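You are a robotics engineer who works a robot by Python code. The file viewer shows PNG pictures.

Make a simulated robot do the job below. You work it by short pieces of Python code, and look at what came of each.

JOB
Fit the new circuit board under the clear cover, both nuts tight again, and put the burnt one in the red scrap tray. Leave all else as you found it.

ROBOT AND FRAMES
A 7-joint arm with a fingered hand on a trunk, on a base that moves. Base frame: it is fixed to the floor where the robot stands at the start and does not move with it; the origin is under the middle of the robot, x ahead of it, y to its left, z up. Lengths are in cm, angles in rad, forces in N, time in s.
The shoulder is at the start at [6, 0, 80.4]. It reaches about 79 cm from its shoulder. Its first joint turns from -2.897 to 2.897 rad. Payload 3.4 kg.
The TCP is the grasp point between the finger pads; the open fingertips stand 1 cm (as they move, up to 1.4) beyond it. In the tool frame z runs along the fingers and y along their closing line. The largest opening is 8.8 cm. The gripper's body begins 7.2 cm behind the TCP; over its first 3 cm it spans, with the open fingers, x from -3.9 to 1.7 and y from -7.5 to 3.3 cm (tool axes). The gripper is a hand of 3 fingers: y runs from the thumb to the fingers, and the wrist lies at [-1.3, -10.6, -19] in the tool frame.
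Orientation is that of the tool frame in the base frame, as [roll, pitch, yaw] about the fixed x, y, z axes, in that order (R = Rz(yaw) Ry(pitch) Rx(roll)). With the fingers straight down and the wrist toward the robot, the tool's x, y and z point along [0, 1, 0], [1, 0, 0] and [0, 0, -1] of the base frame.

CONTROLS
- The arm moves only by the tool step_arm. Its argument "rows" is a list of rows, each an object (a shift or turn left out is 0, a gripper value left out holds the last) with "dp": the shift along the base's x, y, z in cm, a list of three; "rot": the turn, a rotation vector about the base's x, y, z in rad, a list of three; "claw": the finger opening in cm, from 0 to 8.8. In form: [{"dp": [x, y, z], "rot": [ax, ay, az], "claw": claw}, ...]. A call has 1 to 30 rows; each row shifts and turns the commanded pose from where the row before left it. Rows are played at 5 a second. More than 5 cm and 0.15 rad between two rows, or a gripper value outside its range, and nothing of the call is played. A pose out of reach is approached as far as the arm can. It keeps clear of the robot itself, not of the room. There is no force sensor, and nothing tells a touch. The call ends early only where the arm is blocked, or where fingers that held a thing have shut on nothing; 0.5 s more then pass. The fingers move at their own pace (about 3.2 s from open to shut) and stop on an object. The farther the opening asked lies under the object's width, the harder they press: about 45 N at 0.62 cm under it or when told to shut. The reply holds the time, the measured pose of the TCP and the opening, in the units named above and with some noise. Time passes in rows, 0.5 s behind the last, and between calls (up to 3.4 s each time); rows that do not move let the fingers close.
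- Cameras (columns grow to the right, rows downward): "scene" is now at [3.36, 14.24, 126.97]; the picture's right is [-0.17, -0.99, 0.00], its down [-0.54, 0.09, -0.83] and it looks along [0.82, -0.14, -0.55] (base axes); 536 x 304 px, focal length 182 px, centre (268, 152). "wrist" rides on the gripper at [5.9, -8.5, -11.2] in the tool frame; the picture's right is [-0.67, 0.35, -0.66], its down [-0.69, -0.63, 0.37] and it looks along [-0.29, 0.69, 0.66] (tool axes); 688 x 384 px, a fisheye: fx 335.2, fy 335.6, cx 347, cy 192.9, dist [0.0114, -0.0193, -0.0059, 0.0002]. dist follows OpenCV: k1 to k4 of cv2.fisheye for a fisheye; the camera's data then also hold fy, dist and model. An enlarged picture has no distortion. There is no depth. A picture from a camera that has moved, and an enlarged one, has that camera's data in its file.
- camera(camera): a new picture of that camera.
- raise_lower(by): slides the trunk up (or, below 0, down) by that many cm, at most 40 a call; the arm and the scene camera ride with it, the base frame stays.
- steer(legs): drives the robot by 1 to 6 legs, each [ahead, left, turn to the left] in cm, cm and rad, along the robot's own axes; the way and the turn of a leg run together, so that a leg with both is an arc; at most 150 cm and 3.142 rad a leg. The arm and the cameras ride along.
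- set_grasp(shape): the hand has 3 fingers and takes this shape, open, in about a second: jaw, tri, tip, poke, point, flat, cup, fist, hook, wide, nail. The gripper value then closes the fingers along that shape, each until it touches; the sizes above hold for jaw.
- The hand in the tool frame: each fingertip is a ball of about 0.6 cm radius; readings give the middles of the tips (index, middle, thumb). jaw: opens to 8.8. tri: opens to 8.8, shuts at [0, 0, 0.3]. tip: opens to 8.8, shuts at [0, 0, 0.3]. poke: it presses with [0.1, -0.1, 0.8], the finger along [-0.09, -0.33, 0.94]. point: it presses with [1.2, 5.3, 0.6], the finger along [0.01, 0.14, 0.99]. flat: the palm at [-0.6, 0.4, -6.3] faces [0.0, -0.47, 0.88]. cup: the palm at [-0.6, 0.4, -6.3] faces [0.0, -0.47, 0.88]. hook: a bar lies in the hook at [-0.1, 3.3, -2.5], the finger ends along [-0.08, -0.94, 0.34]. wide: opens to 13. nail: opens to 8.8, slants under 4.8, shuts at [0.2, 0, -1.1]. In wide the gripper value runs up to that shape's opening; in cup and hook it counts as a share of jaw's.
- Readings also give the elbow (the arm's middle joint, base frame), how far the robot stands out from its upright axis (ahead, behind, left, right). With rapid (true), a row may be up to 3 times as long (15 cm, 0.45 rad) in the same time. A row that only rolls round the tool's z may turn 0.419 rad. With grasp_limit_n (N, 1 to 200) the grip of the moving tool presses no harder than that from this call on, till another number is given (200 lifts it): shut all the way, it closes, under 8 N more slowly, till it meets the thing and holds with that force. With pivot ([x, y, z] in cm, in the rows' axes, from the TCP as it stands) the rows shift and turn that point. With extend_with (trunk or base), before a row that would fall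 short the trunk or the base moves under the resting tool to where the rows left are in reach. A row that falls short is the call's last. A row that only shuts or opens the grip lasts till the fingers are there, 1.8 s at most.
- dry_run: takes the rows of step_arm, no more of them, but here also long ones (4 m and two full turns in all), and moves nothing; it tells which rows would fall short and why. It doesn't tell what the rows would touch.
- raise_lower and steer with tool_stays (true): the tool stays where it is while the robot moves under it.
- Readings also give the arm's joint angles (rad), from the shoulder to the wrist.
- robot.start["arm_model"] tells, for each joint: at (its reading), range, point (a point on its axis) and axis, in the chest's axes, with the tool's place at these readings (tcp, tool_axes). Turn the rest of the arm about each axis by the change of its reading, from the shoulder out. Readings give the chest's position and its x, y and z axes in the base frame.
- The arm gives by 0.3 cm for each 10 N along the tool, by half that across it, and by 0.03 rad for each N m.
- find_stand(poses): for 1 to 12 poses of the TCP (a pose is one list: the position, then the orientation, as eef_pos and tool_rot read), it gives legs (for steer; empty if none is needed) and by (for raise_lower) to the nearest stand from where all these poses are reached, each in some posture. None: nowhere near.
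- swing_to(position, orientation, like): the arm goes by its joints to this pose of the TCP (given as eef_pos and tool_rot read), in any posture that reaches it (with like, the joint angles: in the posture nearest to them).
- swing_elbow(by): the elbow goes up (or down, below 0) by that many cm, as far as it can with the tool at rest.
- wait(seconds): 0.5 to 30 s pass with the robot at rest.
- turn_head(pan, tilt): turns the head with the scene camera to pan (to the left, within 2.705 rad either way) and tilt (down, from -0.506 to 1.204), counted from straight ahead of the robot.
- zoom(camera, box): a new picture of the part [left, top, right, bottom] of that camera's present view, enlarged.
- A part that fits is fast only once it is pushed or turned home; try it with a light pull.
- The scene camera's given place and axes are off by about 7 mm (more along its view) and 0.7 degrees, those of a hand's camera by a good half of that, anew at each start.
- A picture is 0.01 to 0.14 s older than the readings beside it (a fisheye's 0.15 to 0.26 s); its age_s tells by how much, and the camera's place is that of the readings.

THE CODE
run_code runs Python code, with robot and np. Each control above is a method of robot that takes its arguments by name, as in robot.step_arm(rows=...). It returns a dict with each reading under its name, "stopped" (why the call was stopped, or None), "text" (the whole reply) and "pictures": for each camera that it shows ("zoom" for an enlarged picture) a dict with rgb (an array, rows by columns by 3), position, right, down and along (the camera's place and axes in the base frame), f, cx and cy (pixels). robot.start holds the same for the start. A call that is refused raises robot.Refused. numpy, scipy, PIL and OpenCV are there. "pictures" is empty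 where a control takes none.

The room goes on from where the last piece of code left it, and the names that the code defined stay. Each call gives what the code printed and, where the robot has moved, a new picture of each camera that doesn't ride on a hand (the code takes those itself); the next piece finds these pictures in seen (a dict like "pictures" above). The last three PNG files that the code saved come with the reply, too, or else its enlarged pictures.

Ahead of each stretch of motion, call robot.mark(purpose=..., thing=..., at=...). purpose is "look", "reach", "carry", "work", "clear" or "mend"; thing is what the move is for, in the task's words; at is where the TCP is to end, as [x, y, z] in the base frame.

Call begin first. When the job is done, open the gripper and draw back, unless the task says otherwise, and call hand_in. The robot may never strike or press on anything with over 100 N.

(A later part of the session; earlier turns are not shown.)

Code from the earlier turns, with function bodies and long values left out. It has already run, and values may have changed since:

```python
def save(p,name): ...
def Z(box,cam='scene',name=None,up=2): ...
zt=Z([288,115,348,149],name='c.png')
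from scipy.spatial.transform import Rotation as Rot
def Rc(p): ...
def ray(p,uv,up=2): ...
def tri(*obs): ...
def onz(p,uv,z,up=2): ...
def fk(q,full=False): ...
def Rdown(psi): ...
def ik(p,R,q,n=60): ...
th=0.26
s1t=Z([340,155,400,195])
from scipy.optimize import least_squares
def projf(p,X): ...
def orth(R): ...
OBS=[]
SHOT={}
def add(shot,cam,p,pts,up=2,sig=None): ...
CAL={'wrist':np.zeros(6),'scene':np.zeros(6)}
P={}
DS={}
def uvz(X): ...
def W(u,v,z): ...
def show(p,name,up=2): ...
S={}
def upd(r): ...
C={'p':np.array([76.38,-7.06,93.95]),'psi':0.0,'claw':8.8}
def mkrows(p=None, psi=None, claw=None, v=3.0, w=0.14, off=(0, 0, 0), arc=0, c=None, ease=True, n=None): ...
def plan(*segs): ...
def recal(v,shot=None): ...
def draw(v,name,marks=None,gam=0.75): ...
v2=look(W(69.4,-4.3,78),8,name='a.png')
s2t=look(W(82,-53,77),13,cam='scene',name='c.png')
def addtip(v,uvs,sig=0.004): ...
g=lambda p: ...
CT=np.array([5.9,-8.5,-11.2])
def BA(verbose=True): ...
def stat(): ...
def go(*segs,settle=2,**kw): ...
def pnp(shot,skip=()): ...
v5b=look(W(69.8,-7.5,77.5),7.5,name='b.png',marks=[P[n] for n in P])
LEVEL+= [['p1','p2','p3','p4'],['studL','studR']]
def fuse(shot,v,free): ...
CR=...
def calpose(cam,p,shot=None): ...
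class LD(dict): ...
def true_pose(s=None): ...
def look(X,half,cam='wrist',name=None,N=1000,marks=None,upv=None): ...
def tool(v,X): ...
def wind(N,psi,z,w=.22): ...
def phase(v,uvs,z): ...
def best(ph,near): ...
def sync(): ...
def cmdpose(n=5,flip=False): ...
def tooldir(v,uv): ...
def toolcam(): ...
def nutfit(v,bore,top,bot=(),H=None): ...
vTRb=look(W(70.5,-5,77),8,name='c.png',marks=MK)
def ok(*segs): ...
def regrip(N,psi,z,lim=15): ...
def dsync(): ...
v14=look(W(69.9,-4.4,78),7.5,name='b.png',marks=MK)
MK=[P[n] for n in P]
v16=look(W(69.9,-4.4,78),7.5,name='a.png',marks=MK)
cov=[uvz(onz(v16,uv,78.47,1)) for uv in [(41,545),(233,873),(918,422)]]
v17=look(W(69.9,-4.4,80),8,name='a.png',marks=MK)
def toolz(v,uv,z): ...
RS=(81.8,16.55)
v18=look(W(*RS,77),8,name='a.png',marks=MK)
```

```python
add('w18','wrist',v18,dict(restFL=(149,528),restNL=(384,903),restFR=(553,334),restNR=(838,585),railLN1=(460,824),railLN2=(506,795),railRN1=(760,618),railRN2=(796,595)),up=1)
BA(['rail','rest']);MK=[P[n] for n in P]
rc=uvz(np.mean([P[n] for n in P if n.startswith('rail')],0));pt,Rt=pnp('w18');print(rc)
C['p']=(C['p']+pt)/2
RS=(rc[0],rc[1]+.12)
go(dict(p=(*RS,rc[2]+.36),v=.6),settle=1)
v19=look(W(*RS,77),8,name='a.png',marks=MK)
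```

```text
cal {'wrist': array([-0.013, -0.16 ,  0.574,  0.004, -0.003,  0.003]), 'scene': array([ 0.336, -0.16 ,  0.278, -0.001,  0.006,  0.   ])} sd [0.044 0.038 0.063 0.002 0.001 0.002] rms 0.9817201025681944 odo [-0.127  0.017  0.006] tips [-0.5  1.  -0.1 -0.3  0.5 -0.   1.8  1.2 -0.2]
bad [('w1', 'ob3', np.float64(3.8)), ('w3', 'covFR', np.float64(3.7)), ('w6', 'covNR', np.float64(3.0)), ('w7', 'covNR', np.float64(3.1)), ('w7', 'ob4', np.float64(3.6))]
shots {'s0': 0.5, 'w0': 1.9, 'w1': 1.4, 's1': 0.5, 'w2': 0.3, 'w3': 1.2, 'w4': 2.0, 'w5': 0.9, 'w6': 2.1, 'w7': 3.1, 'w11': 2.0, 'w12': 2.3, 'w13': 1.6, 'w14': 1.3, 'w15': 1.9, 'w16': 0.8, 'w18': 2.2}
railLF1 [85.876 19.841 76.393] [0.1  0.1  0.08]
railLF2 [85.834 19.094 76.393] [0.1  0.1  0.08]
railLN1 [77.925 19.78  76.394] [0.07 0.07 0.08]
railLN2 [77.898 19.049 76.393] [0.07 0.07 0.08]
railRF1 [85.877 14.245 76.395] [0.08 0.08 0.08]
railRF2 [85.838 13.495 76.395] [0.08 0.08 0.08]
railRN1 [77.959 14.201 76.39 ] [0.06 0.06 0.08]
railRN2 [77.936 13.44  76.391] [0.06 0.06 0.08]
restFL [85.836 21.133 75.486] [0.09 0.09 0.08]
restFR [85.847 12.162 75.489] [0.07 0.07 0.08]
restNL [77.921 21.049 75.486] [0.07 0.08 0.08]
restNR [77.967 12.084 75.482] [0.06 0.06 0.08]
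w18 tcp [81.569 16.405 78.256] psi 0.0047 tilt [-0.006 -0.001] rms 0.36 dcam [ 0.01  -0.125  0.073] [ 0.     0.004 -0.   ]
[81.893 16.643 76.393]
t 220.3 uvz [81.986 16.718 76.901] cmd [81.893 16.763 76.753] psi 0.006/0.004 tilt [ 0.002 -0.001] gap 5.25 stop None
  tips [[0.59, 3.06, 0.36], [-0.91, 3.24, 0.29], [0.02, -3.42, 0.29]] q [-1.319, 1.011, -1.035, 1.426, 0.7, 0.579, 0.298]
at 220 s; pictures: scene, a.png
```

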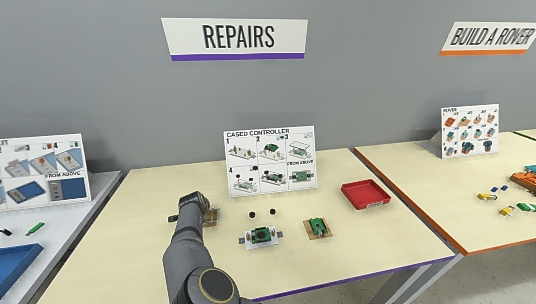

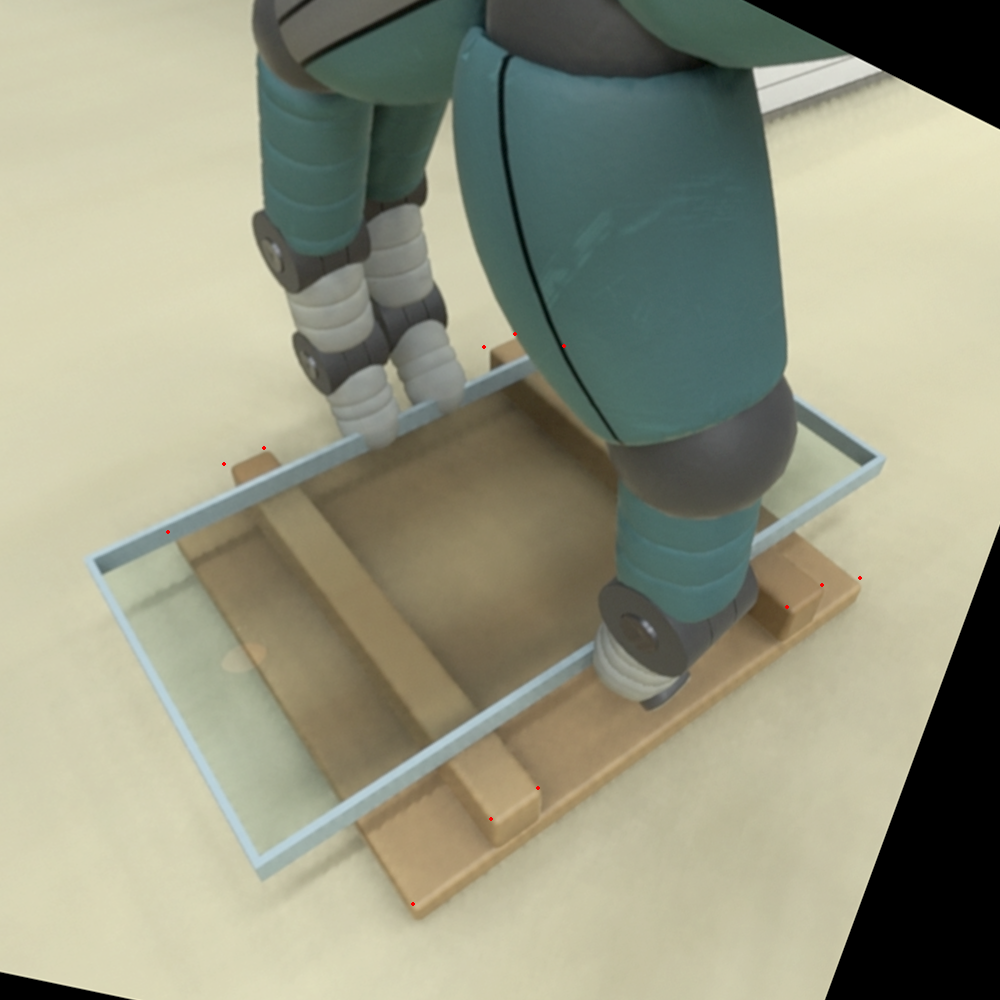

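```python
robot.mark(purpose='clear',thing='the clear cover',at=W(*RS,79.5).tolist())
go(dict(claw=7.6),dict(p=(*RS,79.5),v=1.5),settle=2)
v20=look(W(*RS,76.7),8,name='a.png',marks=MK)
recal(s2t)
add('s2','scene',s2t,dict(trFL=(150,483),trNL=(524,701),trFR=(556,199),trNR=(916,371)),up=1,sig=.003)
add('s0','scene',zt,dict(trFL=(207,250),trNL=(462,415),trFR=(575,151),trNR=(843,290)),sig=.003)
add('s1','scene',s1t,dict(trFL=(207,143),trNL=(510,443)),sig=.003)
LEVEL.append(['trFL','trNL','trFR','trNR']);BA(['tr'])
for uv in [(150,483),(524,701),(556,199),(916,371)]: print(uvz(onz(s2t,uv,78.6,1)))
for uv in [(157,590),(910,475)]: print(uvz(onz(s2t,uv,75.2,1)))
sv=look(W(69.9,-4.4,77),7.5,cam='scene',name='b.png')
```

```text
t 222.9 uvz [81.85  16.92  79.552] cmd [81.893 16.763 79.5  ] psi 0.007/0.004 tilt [-0.001  0.001] gap 7.47 stop None
  tips [[0.7, 4.31, 0.33], [-0.89, 4.45, 0.33], [0.07, -4.52, 0.26]] q [-1.332, 0.97, -1.066, 1.407, 0.667, 0.637, 0.309]
cal {'wrist': array([-0.012, -0.16 ,  0.573,  0.004, -0.003,  0.003]), 'scene': array([ 0.338, -0.158,  0.273, -0.002,  0.006,  0.   ])} sd [0.044 0.038 0.063 0.002 0.001 0.002] rms 0.968298150825871 odo [-0.124  0.018  0.006] tips [-0.5  1.  -0.1 -0.3  0.5 -0.   1.8  1.2 -0.2]
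bad [('w1', 'ob3', np.float64(3.8)), ('w3', 'covFR', np.float64(3.7)), ('w6', 'covNR', np.float64(3.0)), ('w7', 'covNR', np.float64(3.1)), ('w7', 'ob4', np.float64(3.6))]
shots {'s0': 0.5, 'w0': 1.9, 'w1': 1.4, 's1': 0.4, 'w2': 0.3, 'w3': 1.2, 'w4': 2.0, 'w5': 0.9, 'w6': 2.1, 'w7': 3.1, 'w11': 2.0, 'w12': 2.3, 'w13': 1.6, 'w14': 1.3, 'w15': 1.9, 'w16': 0.8, 'w18': 2.2, 's2': 0.1}
trFL [ 87.697 -45.8    78.562] [1.02 0.47 0.67]
trFR [ 88.79  -61.954  78.562] [1.21 0.72 0.67]
trNL [ 75.14  -46.659  78.562] [0.86 0.51 0.67]
trNR [ 76.594 -62.971  78.562] [1.04 0.75 0.67]
[ 87.719 -45.833  78.6  ]
[ 75.333 -46.586  78.6  ]
[ 88.75  -61.994  78.6  ]
[ 76.608 -62.916  78.6  ]
[ 87.539 -45.641  75.2  ]
[ 76.415 -62.82   75.2  ]
at 223 s; pictures: scene, a.png, b.png
```

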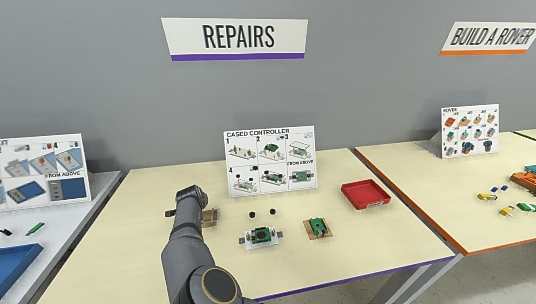

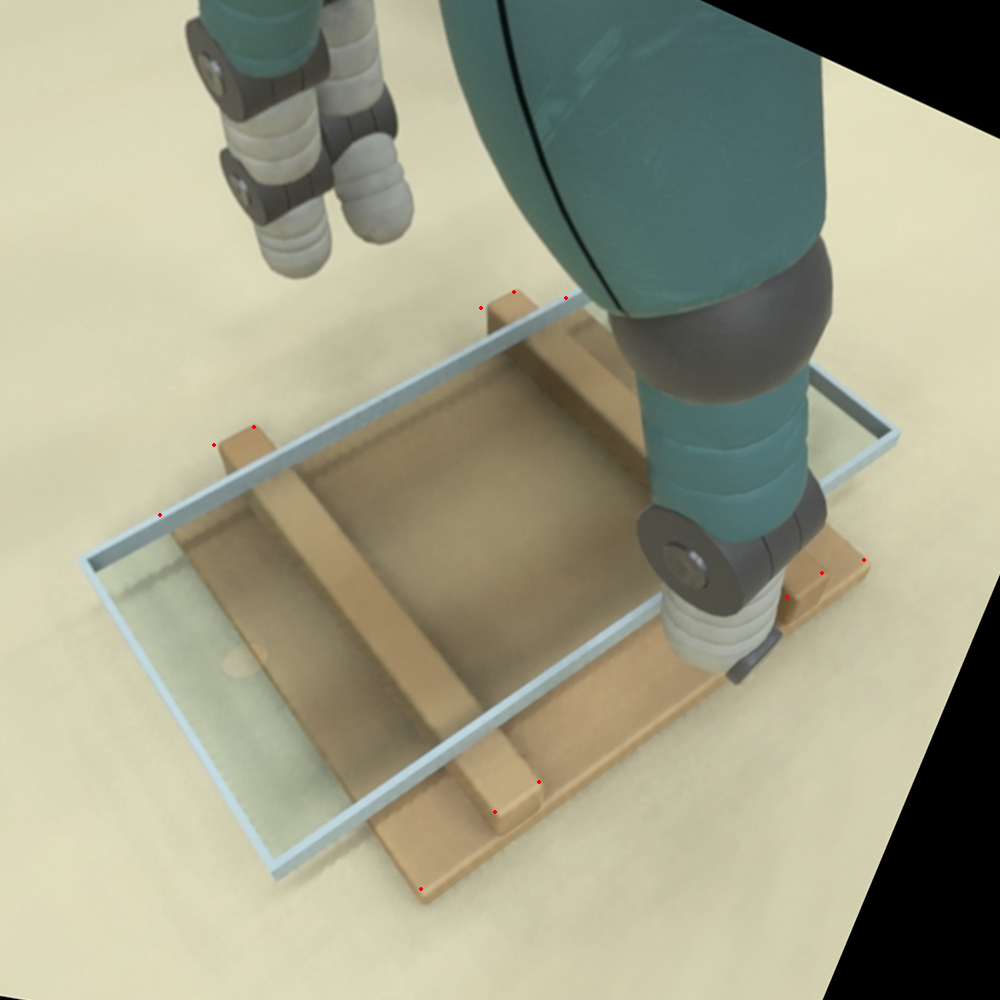

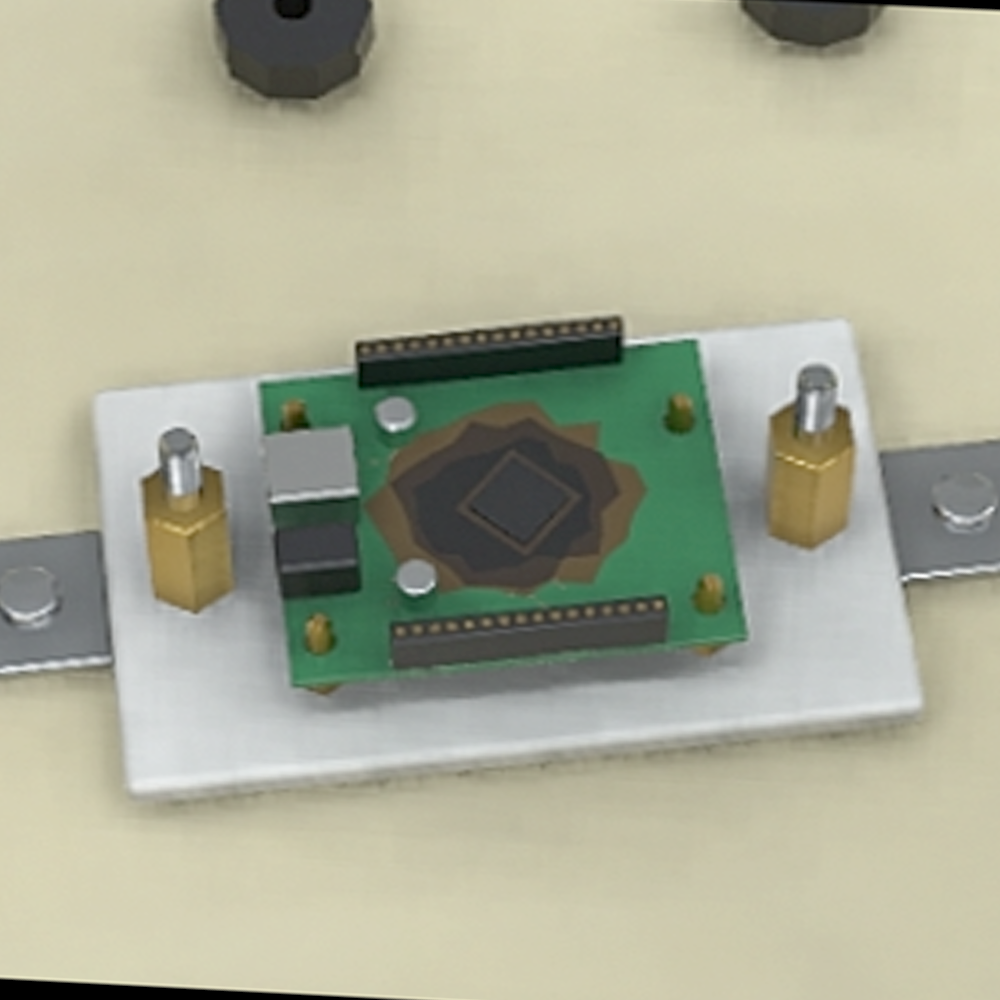

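```python
add('w20','wrist',v20,dict(restNL=(424,895),restNR=(870,562),railLN1=(499,818),railLN2=(544,786),railRN1=(790,603),railRN2=(828,577),railLF1=(219,446),railLF2=(260,424),railRF1=(486,307),railRF2=(519,289)),up=1)
pt,Rt=pnp('w20');recal(v20,'w20')
covR=[uvz(onz(v20,uv,76.72,1)) for uv in [(79,559),(274,869),(902,431),(245,659)]];print(covR,(covR[0]+covR[2])/2)
dsync()
BD=(69.95,-4.35);TY=(81.8,-53.2)
ok(dict(p=(*BD,81),psi=.003,arc=2.5),dict(p=(*BD,77.45)),dict(p=(*BD,82)),dict(p=(*TY,81),psi=-.7,arc=2),dict(p=(*TY,76.5)),dict(p=(*TY,81)),dict(p=(70,-26.4,80),psi=1.57,arc=2),dict(p=(70,-26.4,77.3)),dict(p=(70,-26.4,81)),dict(p=(*BD,81.5),psi=0),dict(p=(*BD,77.45)))
robot.mark(purpose='reach',thing='the burnt circuit board',at=W(*BD,77.45).tolist())
go(dict(p=(*BD,81),psi=.003,arc=2.5,claw=7.2),settle=2)
v21=look(W(69.9,-4.4,77.5),7,name='a.png',marks=MK)
```

```text
w20 tcp [82.005 16.907 79.52 ] psi 0.0107 tilt [-0.015  0.011] rms 2.0 dcam [ 0.252 -0.168  0.164] [0.011 0.015 0.005]
[array([84.883, 22.675, 76.72 ]), array([79.003, 22.566, 76.72 ]), array([79.107, 10.559, 76.72 ]), array([81.867, 21.435, 76.72 ])] [81.995 16.617 76.72 ]
   drift [0.022 0.104 0.062]
t 226.0 uvz [69.958 -4.456 80.979] cmd [69.95 -4.35 81.  ] psi 0.006/0.003 tilt [ 0.001 -0.001] gap 7.08 stop None
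  tips [[0.52, 4.21, 0.34], [-0.91, 4.2, 0.27], [-0.05, -4.21, 0.17]] q [-2.068, 0.297, -1.826, 2.386, 0.45, 0.223, -0.091]
at 226 s; pictures: scene, a.png
```

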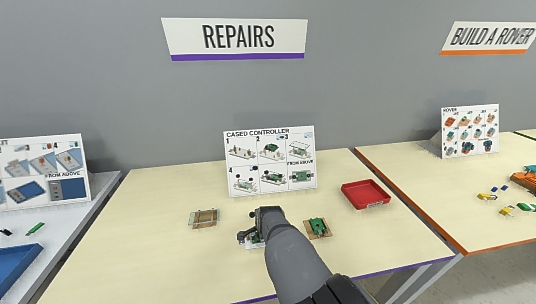

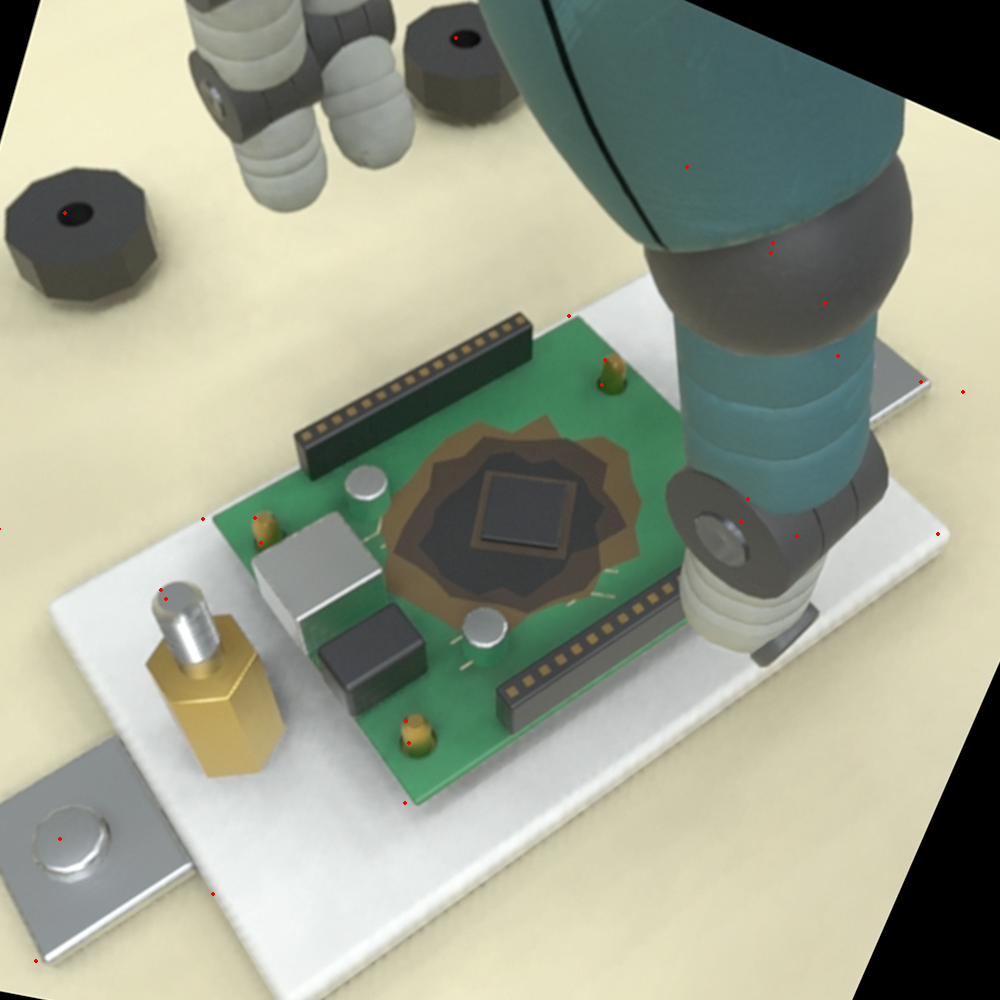

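```python
add('w21','wrist',v21,dict(studL=(177,598),p1=(264,517),p2=(415,721),p4=(614,359),ob1=(213,519),ob4=(578,316),ob2=(414,802),tabLN=(46,959),scrL=(69,839),tabRN=(931,382),tnL=(75,213),tnR=(465,38),oh2=(418,741),oh4=(612,383)),up=1)
pt,Rt=pnp('w21');C['p']=pt.copy();C['psi']=.006
print(uvz(np.mean([P['ob%d'%i] for i in (1,2,3,4)],0)))
go(dict(p=(*BD,77.45),psi=.003,v=1.2),dict(claw=4.2),dict(),settle=1,grasp_limit_n=10)
v22=look(W(69.9,-4.4,77.3),6,name='a.png',marks=MK)
if 4.5<S['finger_gap']<5.5:
    robot.mark(purpose='carry',thing='the burnt circuit board',at=W(*TY,76.5).tolist())
    go(dict(p=(*BD,78.7),v=.4),settle=1)
    v23=look(W(69.9,-4.4,77.8),6,name='b.png',marks=MK)
```

```text
w21 tcp [70.008 -4.327 80.949] psi 0.0085 tilt [0.004 0.002] rms 0.93 dcam [ 0.002  0.036 -0.022] [ 0.003 -0.003  0.003]
[69.953 -4.409 76.706]
t 228.9 uvz [69.884 -4.432 77.523] cmd [69.95 -4.35 77.45] psi -0.002/0.003 tilt [-0.    -0.003] gap 4.94 stop None
  tips [[0.53, 3.06, 0.24], [-0.84, 3.16, 0.33], [0.05, -3.06, 0.32]] q [-1.726, 0.257, -1.45, 2.416, 0.447, 0.086, -0.072]
t 230.7 uvz [69.906 -4.399 78.715] cmd [69.95 -4.35 78.7 ] psi -0.002/0.003 tilt [ 0.    -0.002] gap 4.93 stop None
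  tips [[0.53, 3.06, 0.24], [-0.85, 3.02, 0.28], [-0.1, -3.23, 0.25]] q [-1.864, 0.269, -1.597, 2.407, 0.438, 0.134, -0.063]
at 231 s; pictures: scene, a.png, b.png
```

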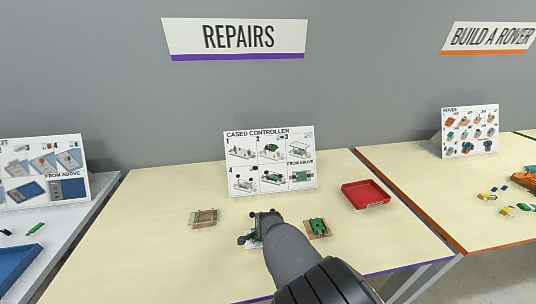

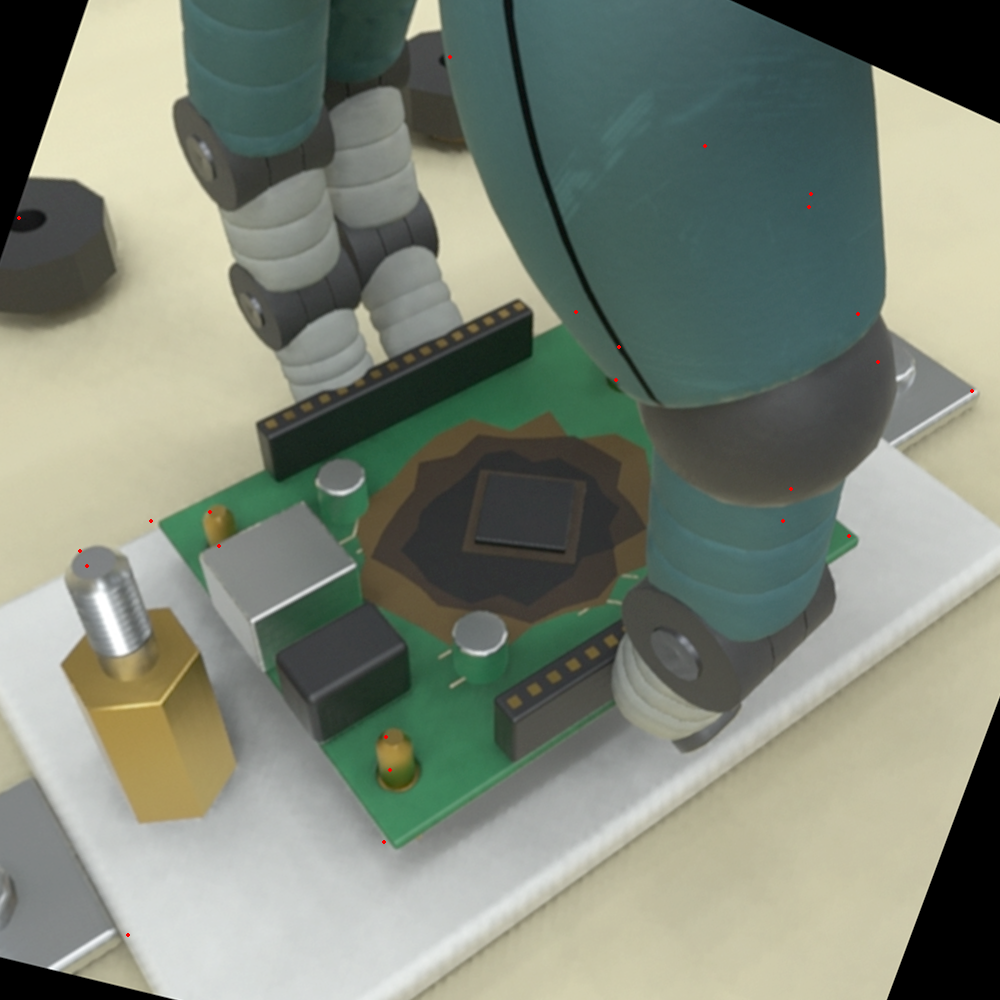

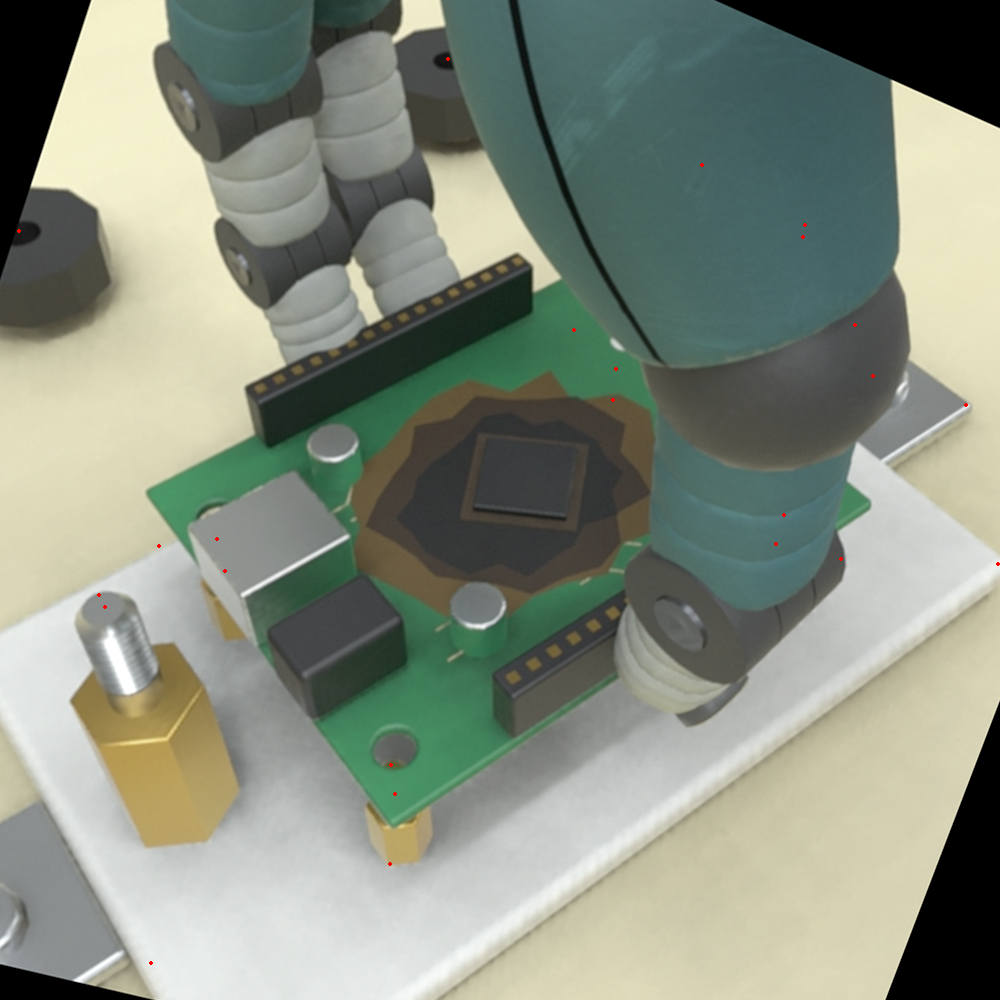

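```python
go(*ok(dict(p=(*BD,81.5),v=1.4,ease=False),dict(p=(*TY,80.8),psi=-.7,arc=2.2,v=3.2)),settle=2)
v24=look(W(82,-54,76.5),11,name='a.png',marks=MK)
sv=look(W(69.9,-4.4,77),7.5,cam='scene',name='b.png');print(uvz(np.array(S['elbow'])))
```

```text
t 236.0 uvz [ 81.726 -53.347  80.891] cmd [ 81.8 -53.2  80.8] psi -0.704/-0.700 tilt [0.004 0.001] gap 4.79 stop None
  tips [[0.53, 3.06, 0.24], [-0.85, 3.02, 0.28], [0.0, -3.13, 0.23]] q [-1.948, -0.993, -2.232, 1.141, -1.054, 0.731, 0.508]
[ 45.026 -34.453 104.94 ]
at 236 s; pictures: scene, a.png, b.png
```

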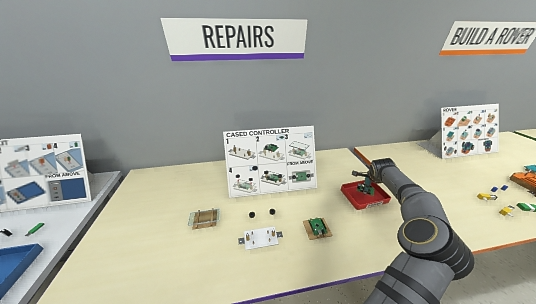

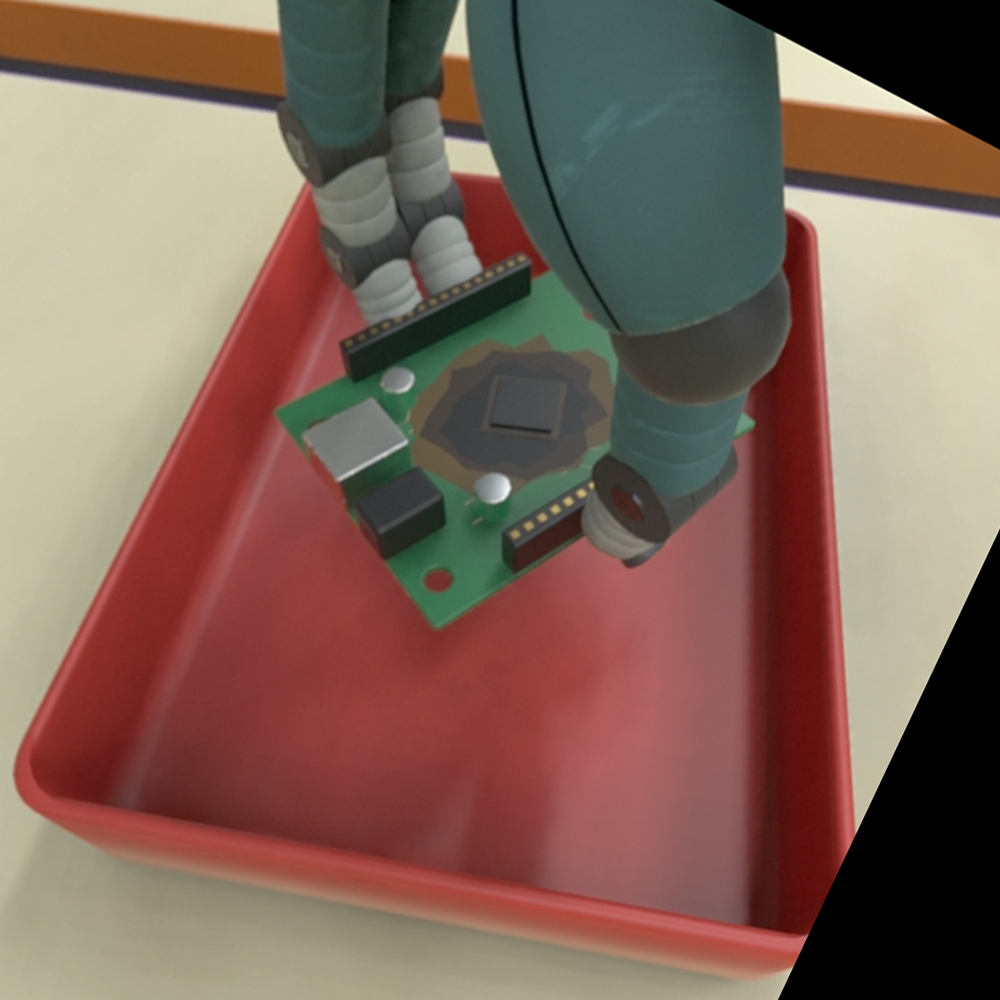

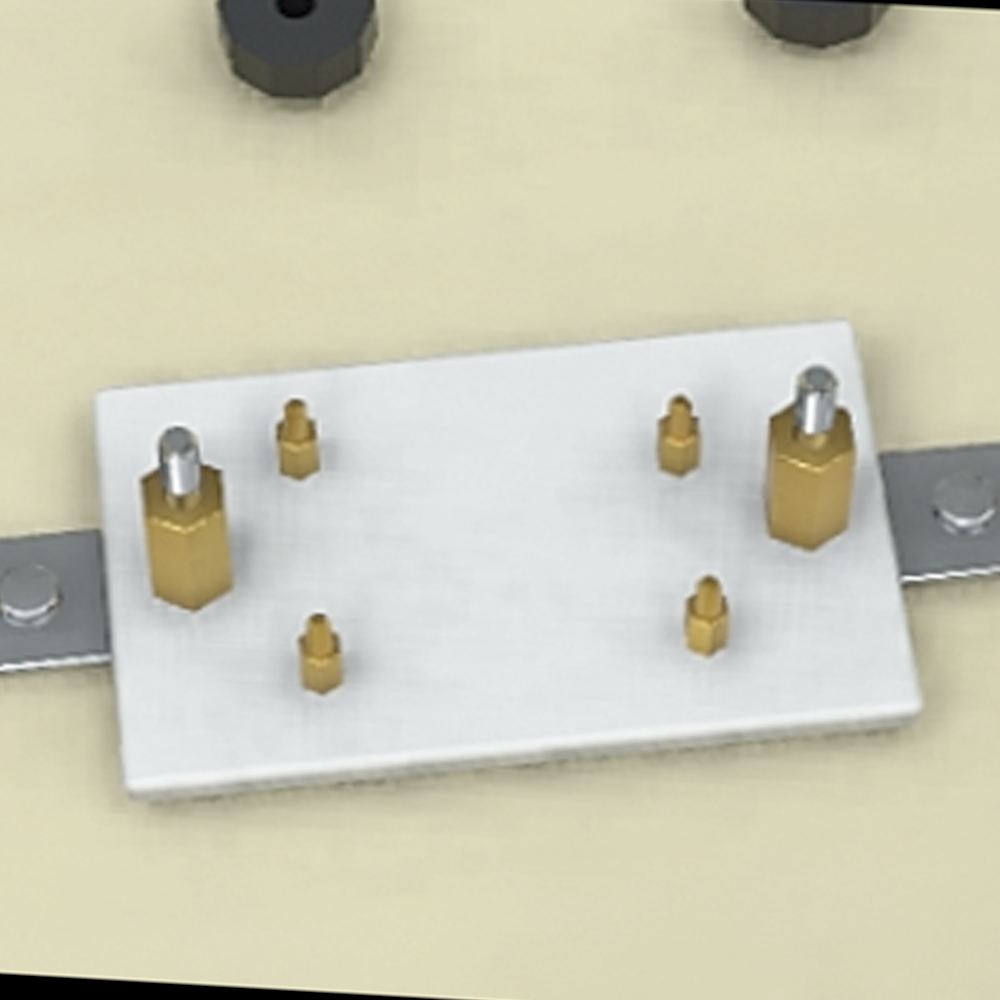

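```python
for uv in [(20,785),(810,218)]: print(uvz(onz(v24,uv,78.56,1)))
go(dict(p=(81.9,-53.5,76.5),v=1.3),settle=0)
v=look(W(82,-54,76.5),8,name='a.png',N=700)
robot.mark(purpose='clear',thing='the burnt circuit board',at=W(81.9,-53.5,81).tolist())
go(dict(claw=6.6),dict(p=(81.9,-53.5,80.8),v=2),settle=0)
v=look(W(82,-54,76.5),10,name='b.png',N=700)
nbc=uvz(np.mean([P['nb%d'%i] for i in (1,2,3,4)],0));d=uvz(P['nb3']+P['nb4']-P['nb1']-P['nb2']);ang=np.arctan2(d[1],d[0]);print(nbc,ang)
NB=(nbc[0]-0.06,nbc[1])
robot.mark(purpose='reach',thing='the new circuit board',at=W(*NB,77.35).tolist())
go(*ok(dict(p=(*NB,80.3),psi=np.pi/2+ang,arc=1.5,claw=7.2,w=.149)),settle=3)
v25=look(W(*nbc),6.5,name='c.png',marks=MK)
```

```text
[ 87.505 -45.61   78.56 ]
[ 76.285 -62.754  78.56 ]
t 237.8 uvz [ 81.819 -53.418  76.563] cmd [ 81.9 -53.5  76.5] psi -0.703/-0.700 tilt [0.003 0.   ] gap 4.79 stop None
  tips [[0.53, 3.06, 0.24], [-0.85, 3.02, 0.28], [0.0, -3.13, 0.23]] q [-1.934, -1.086, -2.211, 1.166, -1.199, 0.682, 0.592]
t 240.3 uvz [ 81.875 -53.504  81.015] cmd [ 81.9 -53.5  80.8] psi -0.703/-0.700 tilt [ 0.004 -0.001] gap 6.61 stop None
  tips [[0.51, 3.89, 0.3], [-0.93, 3.82, 0.22], [-0.07, -3.93, 0.27]] q [-1.922, -1.038, -2.147, 1.124, -1.143, 0.773, 0.525]
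[ 70.014 -26.438  76.629] 0.004138603286444142
t 244.5 uvz [ 69.953 -26.478  80.457] cmd [ 69.954 -26.438  80.3  ] psi 1.572/1.575 tilt [-0.001  0.   ] gap 7.22 stop None
  tips [[0.49, 4.25, 0.26], [-1.03, 4.24, 0.33], [0.04, -4.27, 0.17]] q [-1.689, -1.182, -1.682, 1.621, -0.534, 1.401, -1.548]
at 245 s; pictures: scene, a.png, b.png, c.png
```

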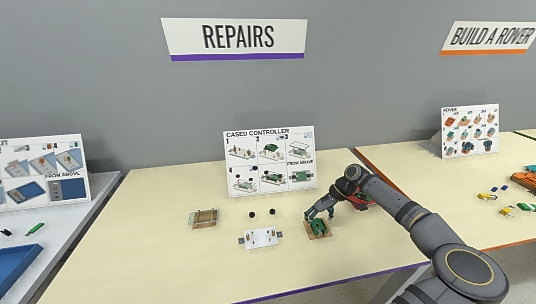

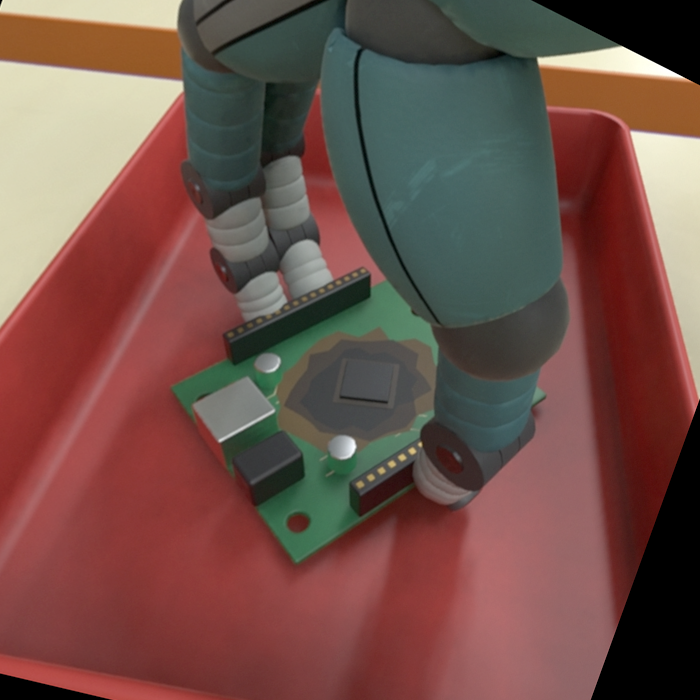

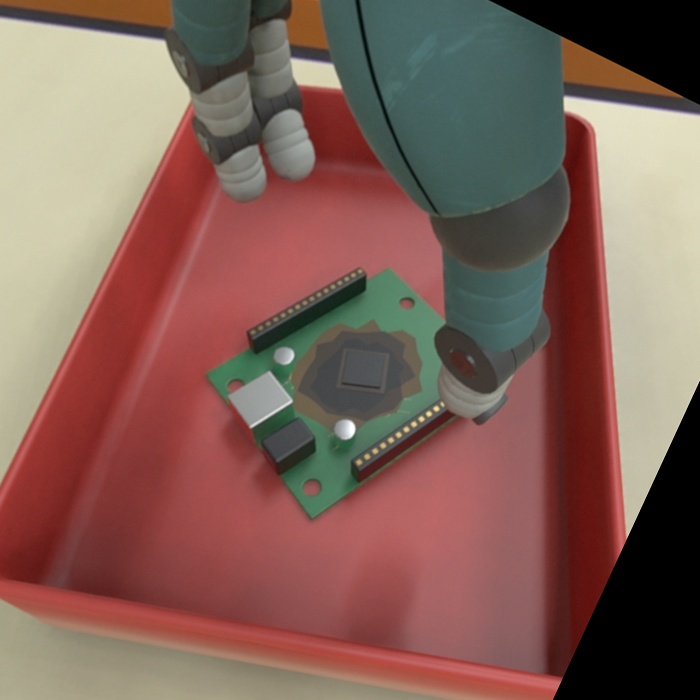

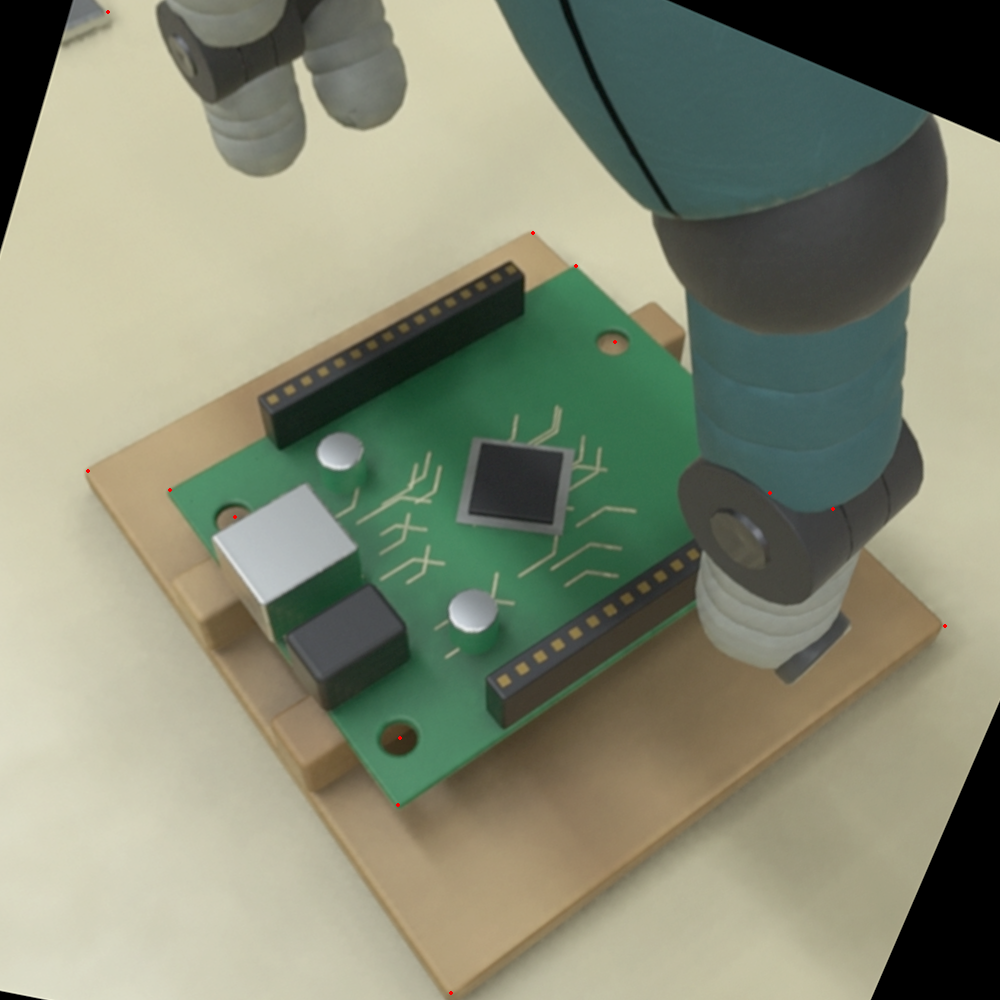

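```python
add('w25','wrist',v25,dict(nb1=(168,491),nb2=(398,805),nb4=(575,266),nh2=(398,738),nh4=(613,342),crNL=(86,472),crFL=(532,232),crFR=(942,626),crNR=(451,993)),up=1)
pt,Rt=pnp('w25');C['p']=(pt+S['pf'])/2;C['psi']=1.572
go(dict(p=(*NB,77.38),psi=np.pi/2+ang,v=1.2),dict(claw=4.2),dict(),settle=1,grasp_limit_n=10)
v26=look(W(nbc[0],nbc[1],77.2),6,name='a.png',marks=MK)
if 4.5<S['finger_gap']<5.5:
    robot.mark(purpose='carry',thing='the new circuit board',at=W(*BD,77.45).tolist())
    go(*ok(dict(p=(*NB,80),v=1,ease=False),dict(p=(*BD,81.3),psi=0.003,arc=2.0,w=.14)),settle=3)
    v27=look(W(69.9,-4.4,78.6),7,name='b.png',marks=MK)
```

```text
w25 tcp [ 69.961 -26.483  80.465] psi 1.5719 tilt [ 0.    -0.003] rms 0.85 dcam [0.    0.02  0.031] [-0.002  0.    -0.002]
t 247.2 uvz [ 69.819 -26.491  77.062] cmd [ 69.954 -26.438  77.38 ] psi 1.572/1.575 tilt [-0.002  0.   ] gap 4.77 stop None
  tips [[0.58, 2.94, 0.35], [-1.04, 3.1, 0.36], [0.05, -3.07, 0.22]] q [-1.698, -1.206, -1.758, 1.648, -0.553, 1.332, -1.588]
t 252.0 uvz [69.91  -4.464 81.183] cmd [69.95 -4.35 81.3 ] psi 0.003/0.003 tilt [-0.004 -0.003] gap 4.79 stop None
  tips [[0.58, 2.94, 0.35], [-1.04, 3.1, 0.36], [-0.1, -3.11, 0.3]] q [-0.607, -0.073, -0.286, 2.381, -0.789, 0.295, 1.011]
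at 252 s; pictures: scene, a.png, b.png
```

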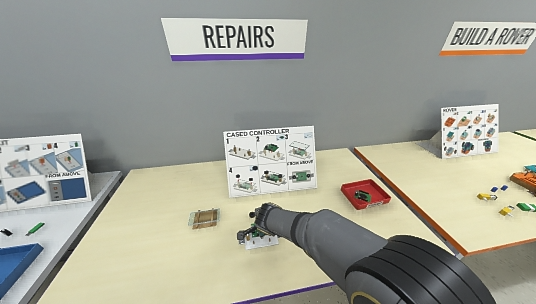

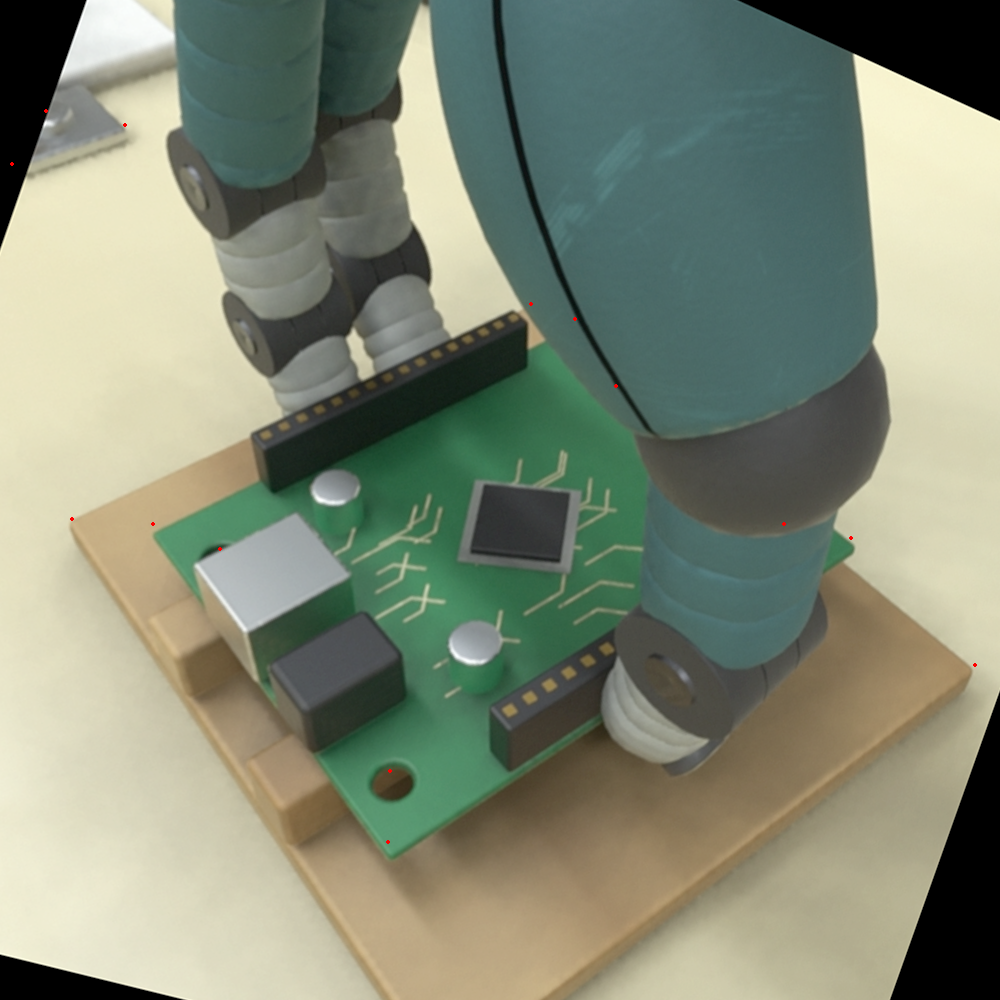

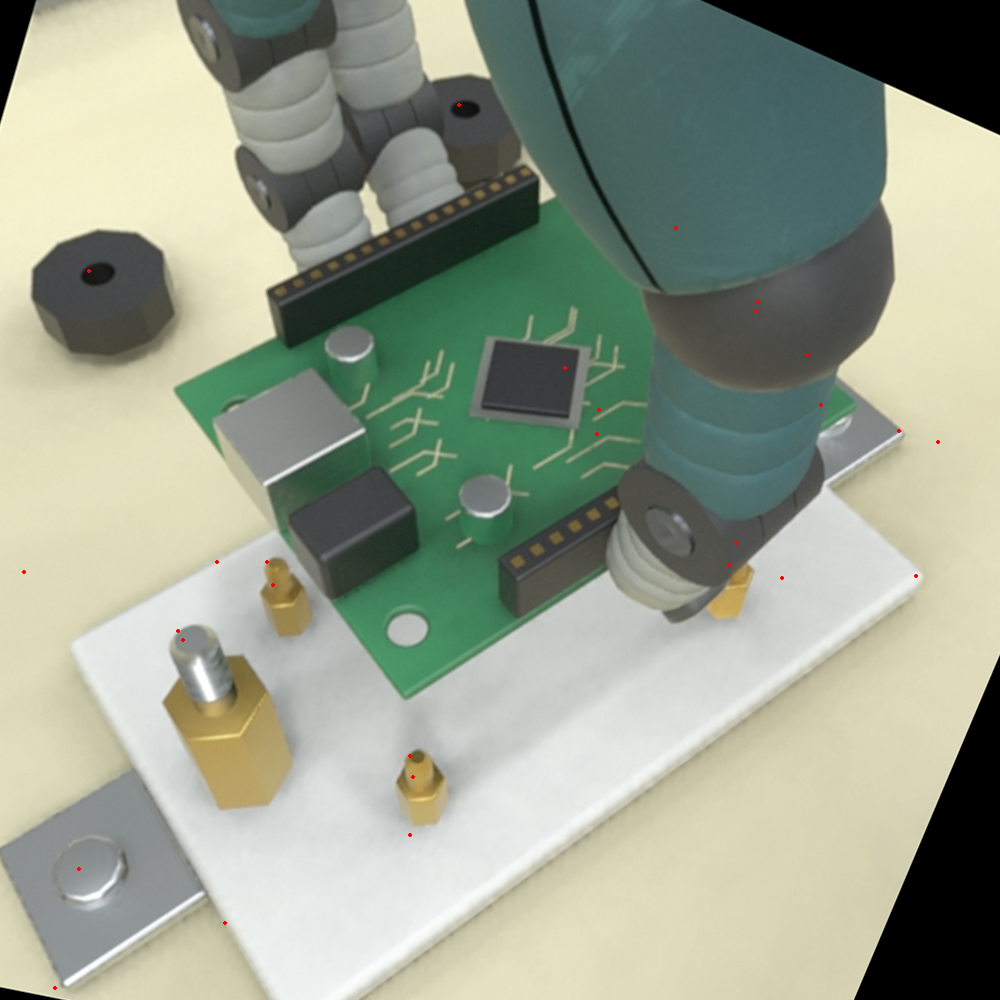

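```python
add('w2','wrist',v2,dict(hn0=(575,344),hn15=(358,431),hf0=(698,625),hf15=(475,718),capN=(580,416),capF=(650,578)),up=1)
add('w5','wrist',v5b,dict(hf15=(325,576),hf0=(343,847),hn15=(668,533),hn0=(739,788),capF=(423,815),capN=(644,781)),up=1)
add('w12','wrist',vTRb,dict(hn15=(428,283),hf15=(383,603),hf0=(639,634),capN=(637,383),capF=(619,565)),up=1)
add('w21','wrist',v21,dict(hf0=(306,436),hf15=(521,320),hn0=(512,692),capF=(366,484),capN=(485,627)),up=1)
add('w14','wrist',v14,dict(hf0=(316,468),hf15=(507,359),capF=(372,510),capN=(485,637)),up=1)
add('w27','wrist',v27,dict(studL=(193,639),p1=(275,564),p2=(417,756),tnL=(97,273),tnR=(465,108),tabRN=(904,432),tabLN=(65,984),scrL=(88,868)),up=1)
LEVEL+=[['hn0','hn15','hf0','hf15'],['capN','capF']]
BA(['h','cap','p','oh','ob','stud','tn']);MK=[P[n] for n in P]
def shotpose(shot):
    cam,t0,R0=SHOT[shot];e=CAL[cam]+DS[shot];t=t0+R0@e[:3];R=R0@Rot.from_rotvec(e[3:]).as_matrix()
    Rt=R@(CR@Rot.from_rotvec(CAL[cam][3:]).as_matrix()).T;return t-Rt@(CT+CR@CAL[cam][:3]),Rt
def pnp(shot,skip=(),sr=.0025):
    cam,t0,R0=SHOT[shot];ob=[o for o in OBS if o[0]==shot and o[2] in P and o[2] not in skip]
    X=np.array([P[o[2]] for o in ob]);D=np.array([o[3] for o in ob])
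    def res(e):
        t=t0+R0@e[:3];R=R0@Rot.from_rotvec(e[3:]).as_matrix();d=(X-t)@R;return np.r_[(d/np.linalg.norm(d,axis=1)[:,None]-D).ravel()/.0008,(e-CAL[cam])/([.15]*3+[sr]*3)]
    s=least_squares(res,CAL[cam]);DS[shot]=s.x-CAL[cam];pt,Rt=shotpose(shot)
    print(shot,'tcp',uvz(pt),'psi',round(np.arctan2(Rt[1,1],Rt[0,1])-th,4),'tilt',uvz(Rt[:,2])[:2],'rms',np.sqrt((s.fun**2).mean()*3).round(2))
    return pt,Rt
def objfit(v,shot,pts,M,c):
    recal(v,shot);X=np.array([M[n] for n in pts]);D=np.array([ray(v,uv,1)[1] for uv in pts.values()])
    def res(x):
        d=Rot.from_rotvec(x[3:]).apply(X-c)+c+x[:3]-v['position'];return (d/np.linalg.norm(d,axis=1)[:,None]-D).ravel()/.0008
    s=least_squares(res,np.r_[0,0,2,0,0,0.]);sd=np.sqrt(np.diag(np.linalg.pinv(s.jac.T@s.jac)))
    print('object off seat by',uvz(s.x[:3]),'rot',uvz(s.x[3:]),'sd',sd,'rms',np.sqrt((s.fun**2).mean()*3).round(2));return s.x
pt,Rt=pnp('w27');BC=np.mean([P['ob%d'%i] for i in (1,2,3,4)],0)
x=objfit(v27,'w27',dict(ob1=(174,388),ob2=(405,693),ob3=(857,403),oh2=(407,626),hf0=(280,292),hf15=(526,172),hn0=(517,561),capF=(350,344),capN=(485,495)),P,BC)
add('w22','wrist',v22,dict(studL=(96,563),p1=(217,512),p2=(393,737),tnL=(27,219),tabRN=(979,392)),up=1);pnp('w22')
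objfit(v22,'w22',dict(ob1=(158,523),ob2=(394,845),ob3=(859,537),oh2=(399,773),hf0=(271,423),hf15=(518,306),hn0=(514,702),capF=(341,477),capN=(480,633)),P,BC);
```

```text
cal {'wrist': array([-0.003, -0.149,  0.572,  0.006, -0.004,  0.001]), 'scene': array([ 0.366, -0.162,  0.286, -0.002,  0.005, -0.   ])} sd [0.043 0.037 0.06  0.001 0.001 0.001] rms 0.9557880040040447 odo [-0.101 -0.008  0.006] tips [-0.4  1.2 -0.1 -0.3  0.6 -0.1  1.8  1.2 -0.2]
bad [('w1', 'ob3', np.float64(3.8)), ('w3', 'covFR', np.float64(3.7)), ('w7', 'covNR', np.float64(3.1)), ('w7', 'ob4', np.float64(3.7))]
shots {'s0': 0.5, 'w0': 1.8, 'w1': 1.5, 's1': 0.5, 'w2': 0.3, 'w3': 1.0, 'w4': 2.1, 'w5': 1.2, 'w6': 2.2, 'w7': 3.2, 'w11': 2.2, 'w12': 2.2, 'w13': 1.5, 'w14': 1.3, 'w15': 1.8, 'w16': 0.6, 'w18': 2.5, 's2': 0.1, 'w20': 2.2, 'w21': 1.9, 'w25': 1.0, 'w27': 1.9}
capF [71.427 -3.008 77.265] [0.03 0.03 0.07]
capN [68.532 -3.037 77.265] [0.03 0.03 0.07]
hf0 [72.426 -2.653 77.602] [0.03 0.03 0.07]
hf15 [72.442 -6.489 77.594] [0.02 0.02 0.07]
hn0 [67.433 -2.676 77.596] [0.03 0.03 0.07]
hn15 [67.442 -6.496 77.595] [0.03 0.03 0.07]
ob1 [72.594 -1.019 76.702] [0.03 0.03 0.07]
ob2 [67.251 -1.032 76.722] [0.03 0.03 0.07]
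ob3 [67.277 -7.832 76.728] [0.03 0.03 0.07]
ob4 [72.629 -7.803 76.71 ] [0.02 0.02 0.07]
oh1 [71.713 -1.501 76.728] [0.03 0.03 0.07]
oh2 [67.902 -1.52  76.734] [0.03 0.03 0.07]
oh3 [67.932 -7.345 76.73 ] [0.03 0.03 0.07]
oh4 [71.151 -7.332 76.725] [0.02 0.02 0.07]
p1 [71.731 -1.512 77.336] [0.03 0.03 0.07]
p2 [67.921 -1.531 77.336] [0.03 0.03 0.07]
p3 [67.932 -7.352 77.317] [0.03 0.03 0.07]
p4 [71.147 -7.327 77.331] [0.02 0.02 0.07]
studL [69.905  0.281 79.476] [0.03 0.03 0.07]
studR [69.941 -9.142 79.491] [0.02 0.02 0.07]
tnL [80.037 -2.199 76.454] [0.06 0.03 0.08]
tnR [ 80.145 -10.766  76.452] [0.05 0.03 0.08]
w27 tcp [69.91  -4.388 81.282] psi 0.004 tilt [-0.001 -0.003] rms 0.79
object off seat by [-0.022 -0.087  4.04 ] rot [-0.014 -0.003 -0.001] sd [0.017 0.007 0.02  0.003 0.004 0.002] rms 1.06
w22 tcp [69.931 -4.36  77.515] psi 0.0008 tilt [ 0.002 -0.003] rms 0.63
object off seat by [-0.055  0.021  0.039] rot [-0.001 -0.002  0.003] sd [0.018 0.007 0.02  0.003 0.004 0.002] rms 0.78
at 252 s; pictures: none, as the robot has not moved
```

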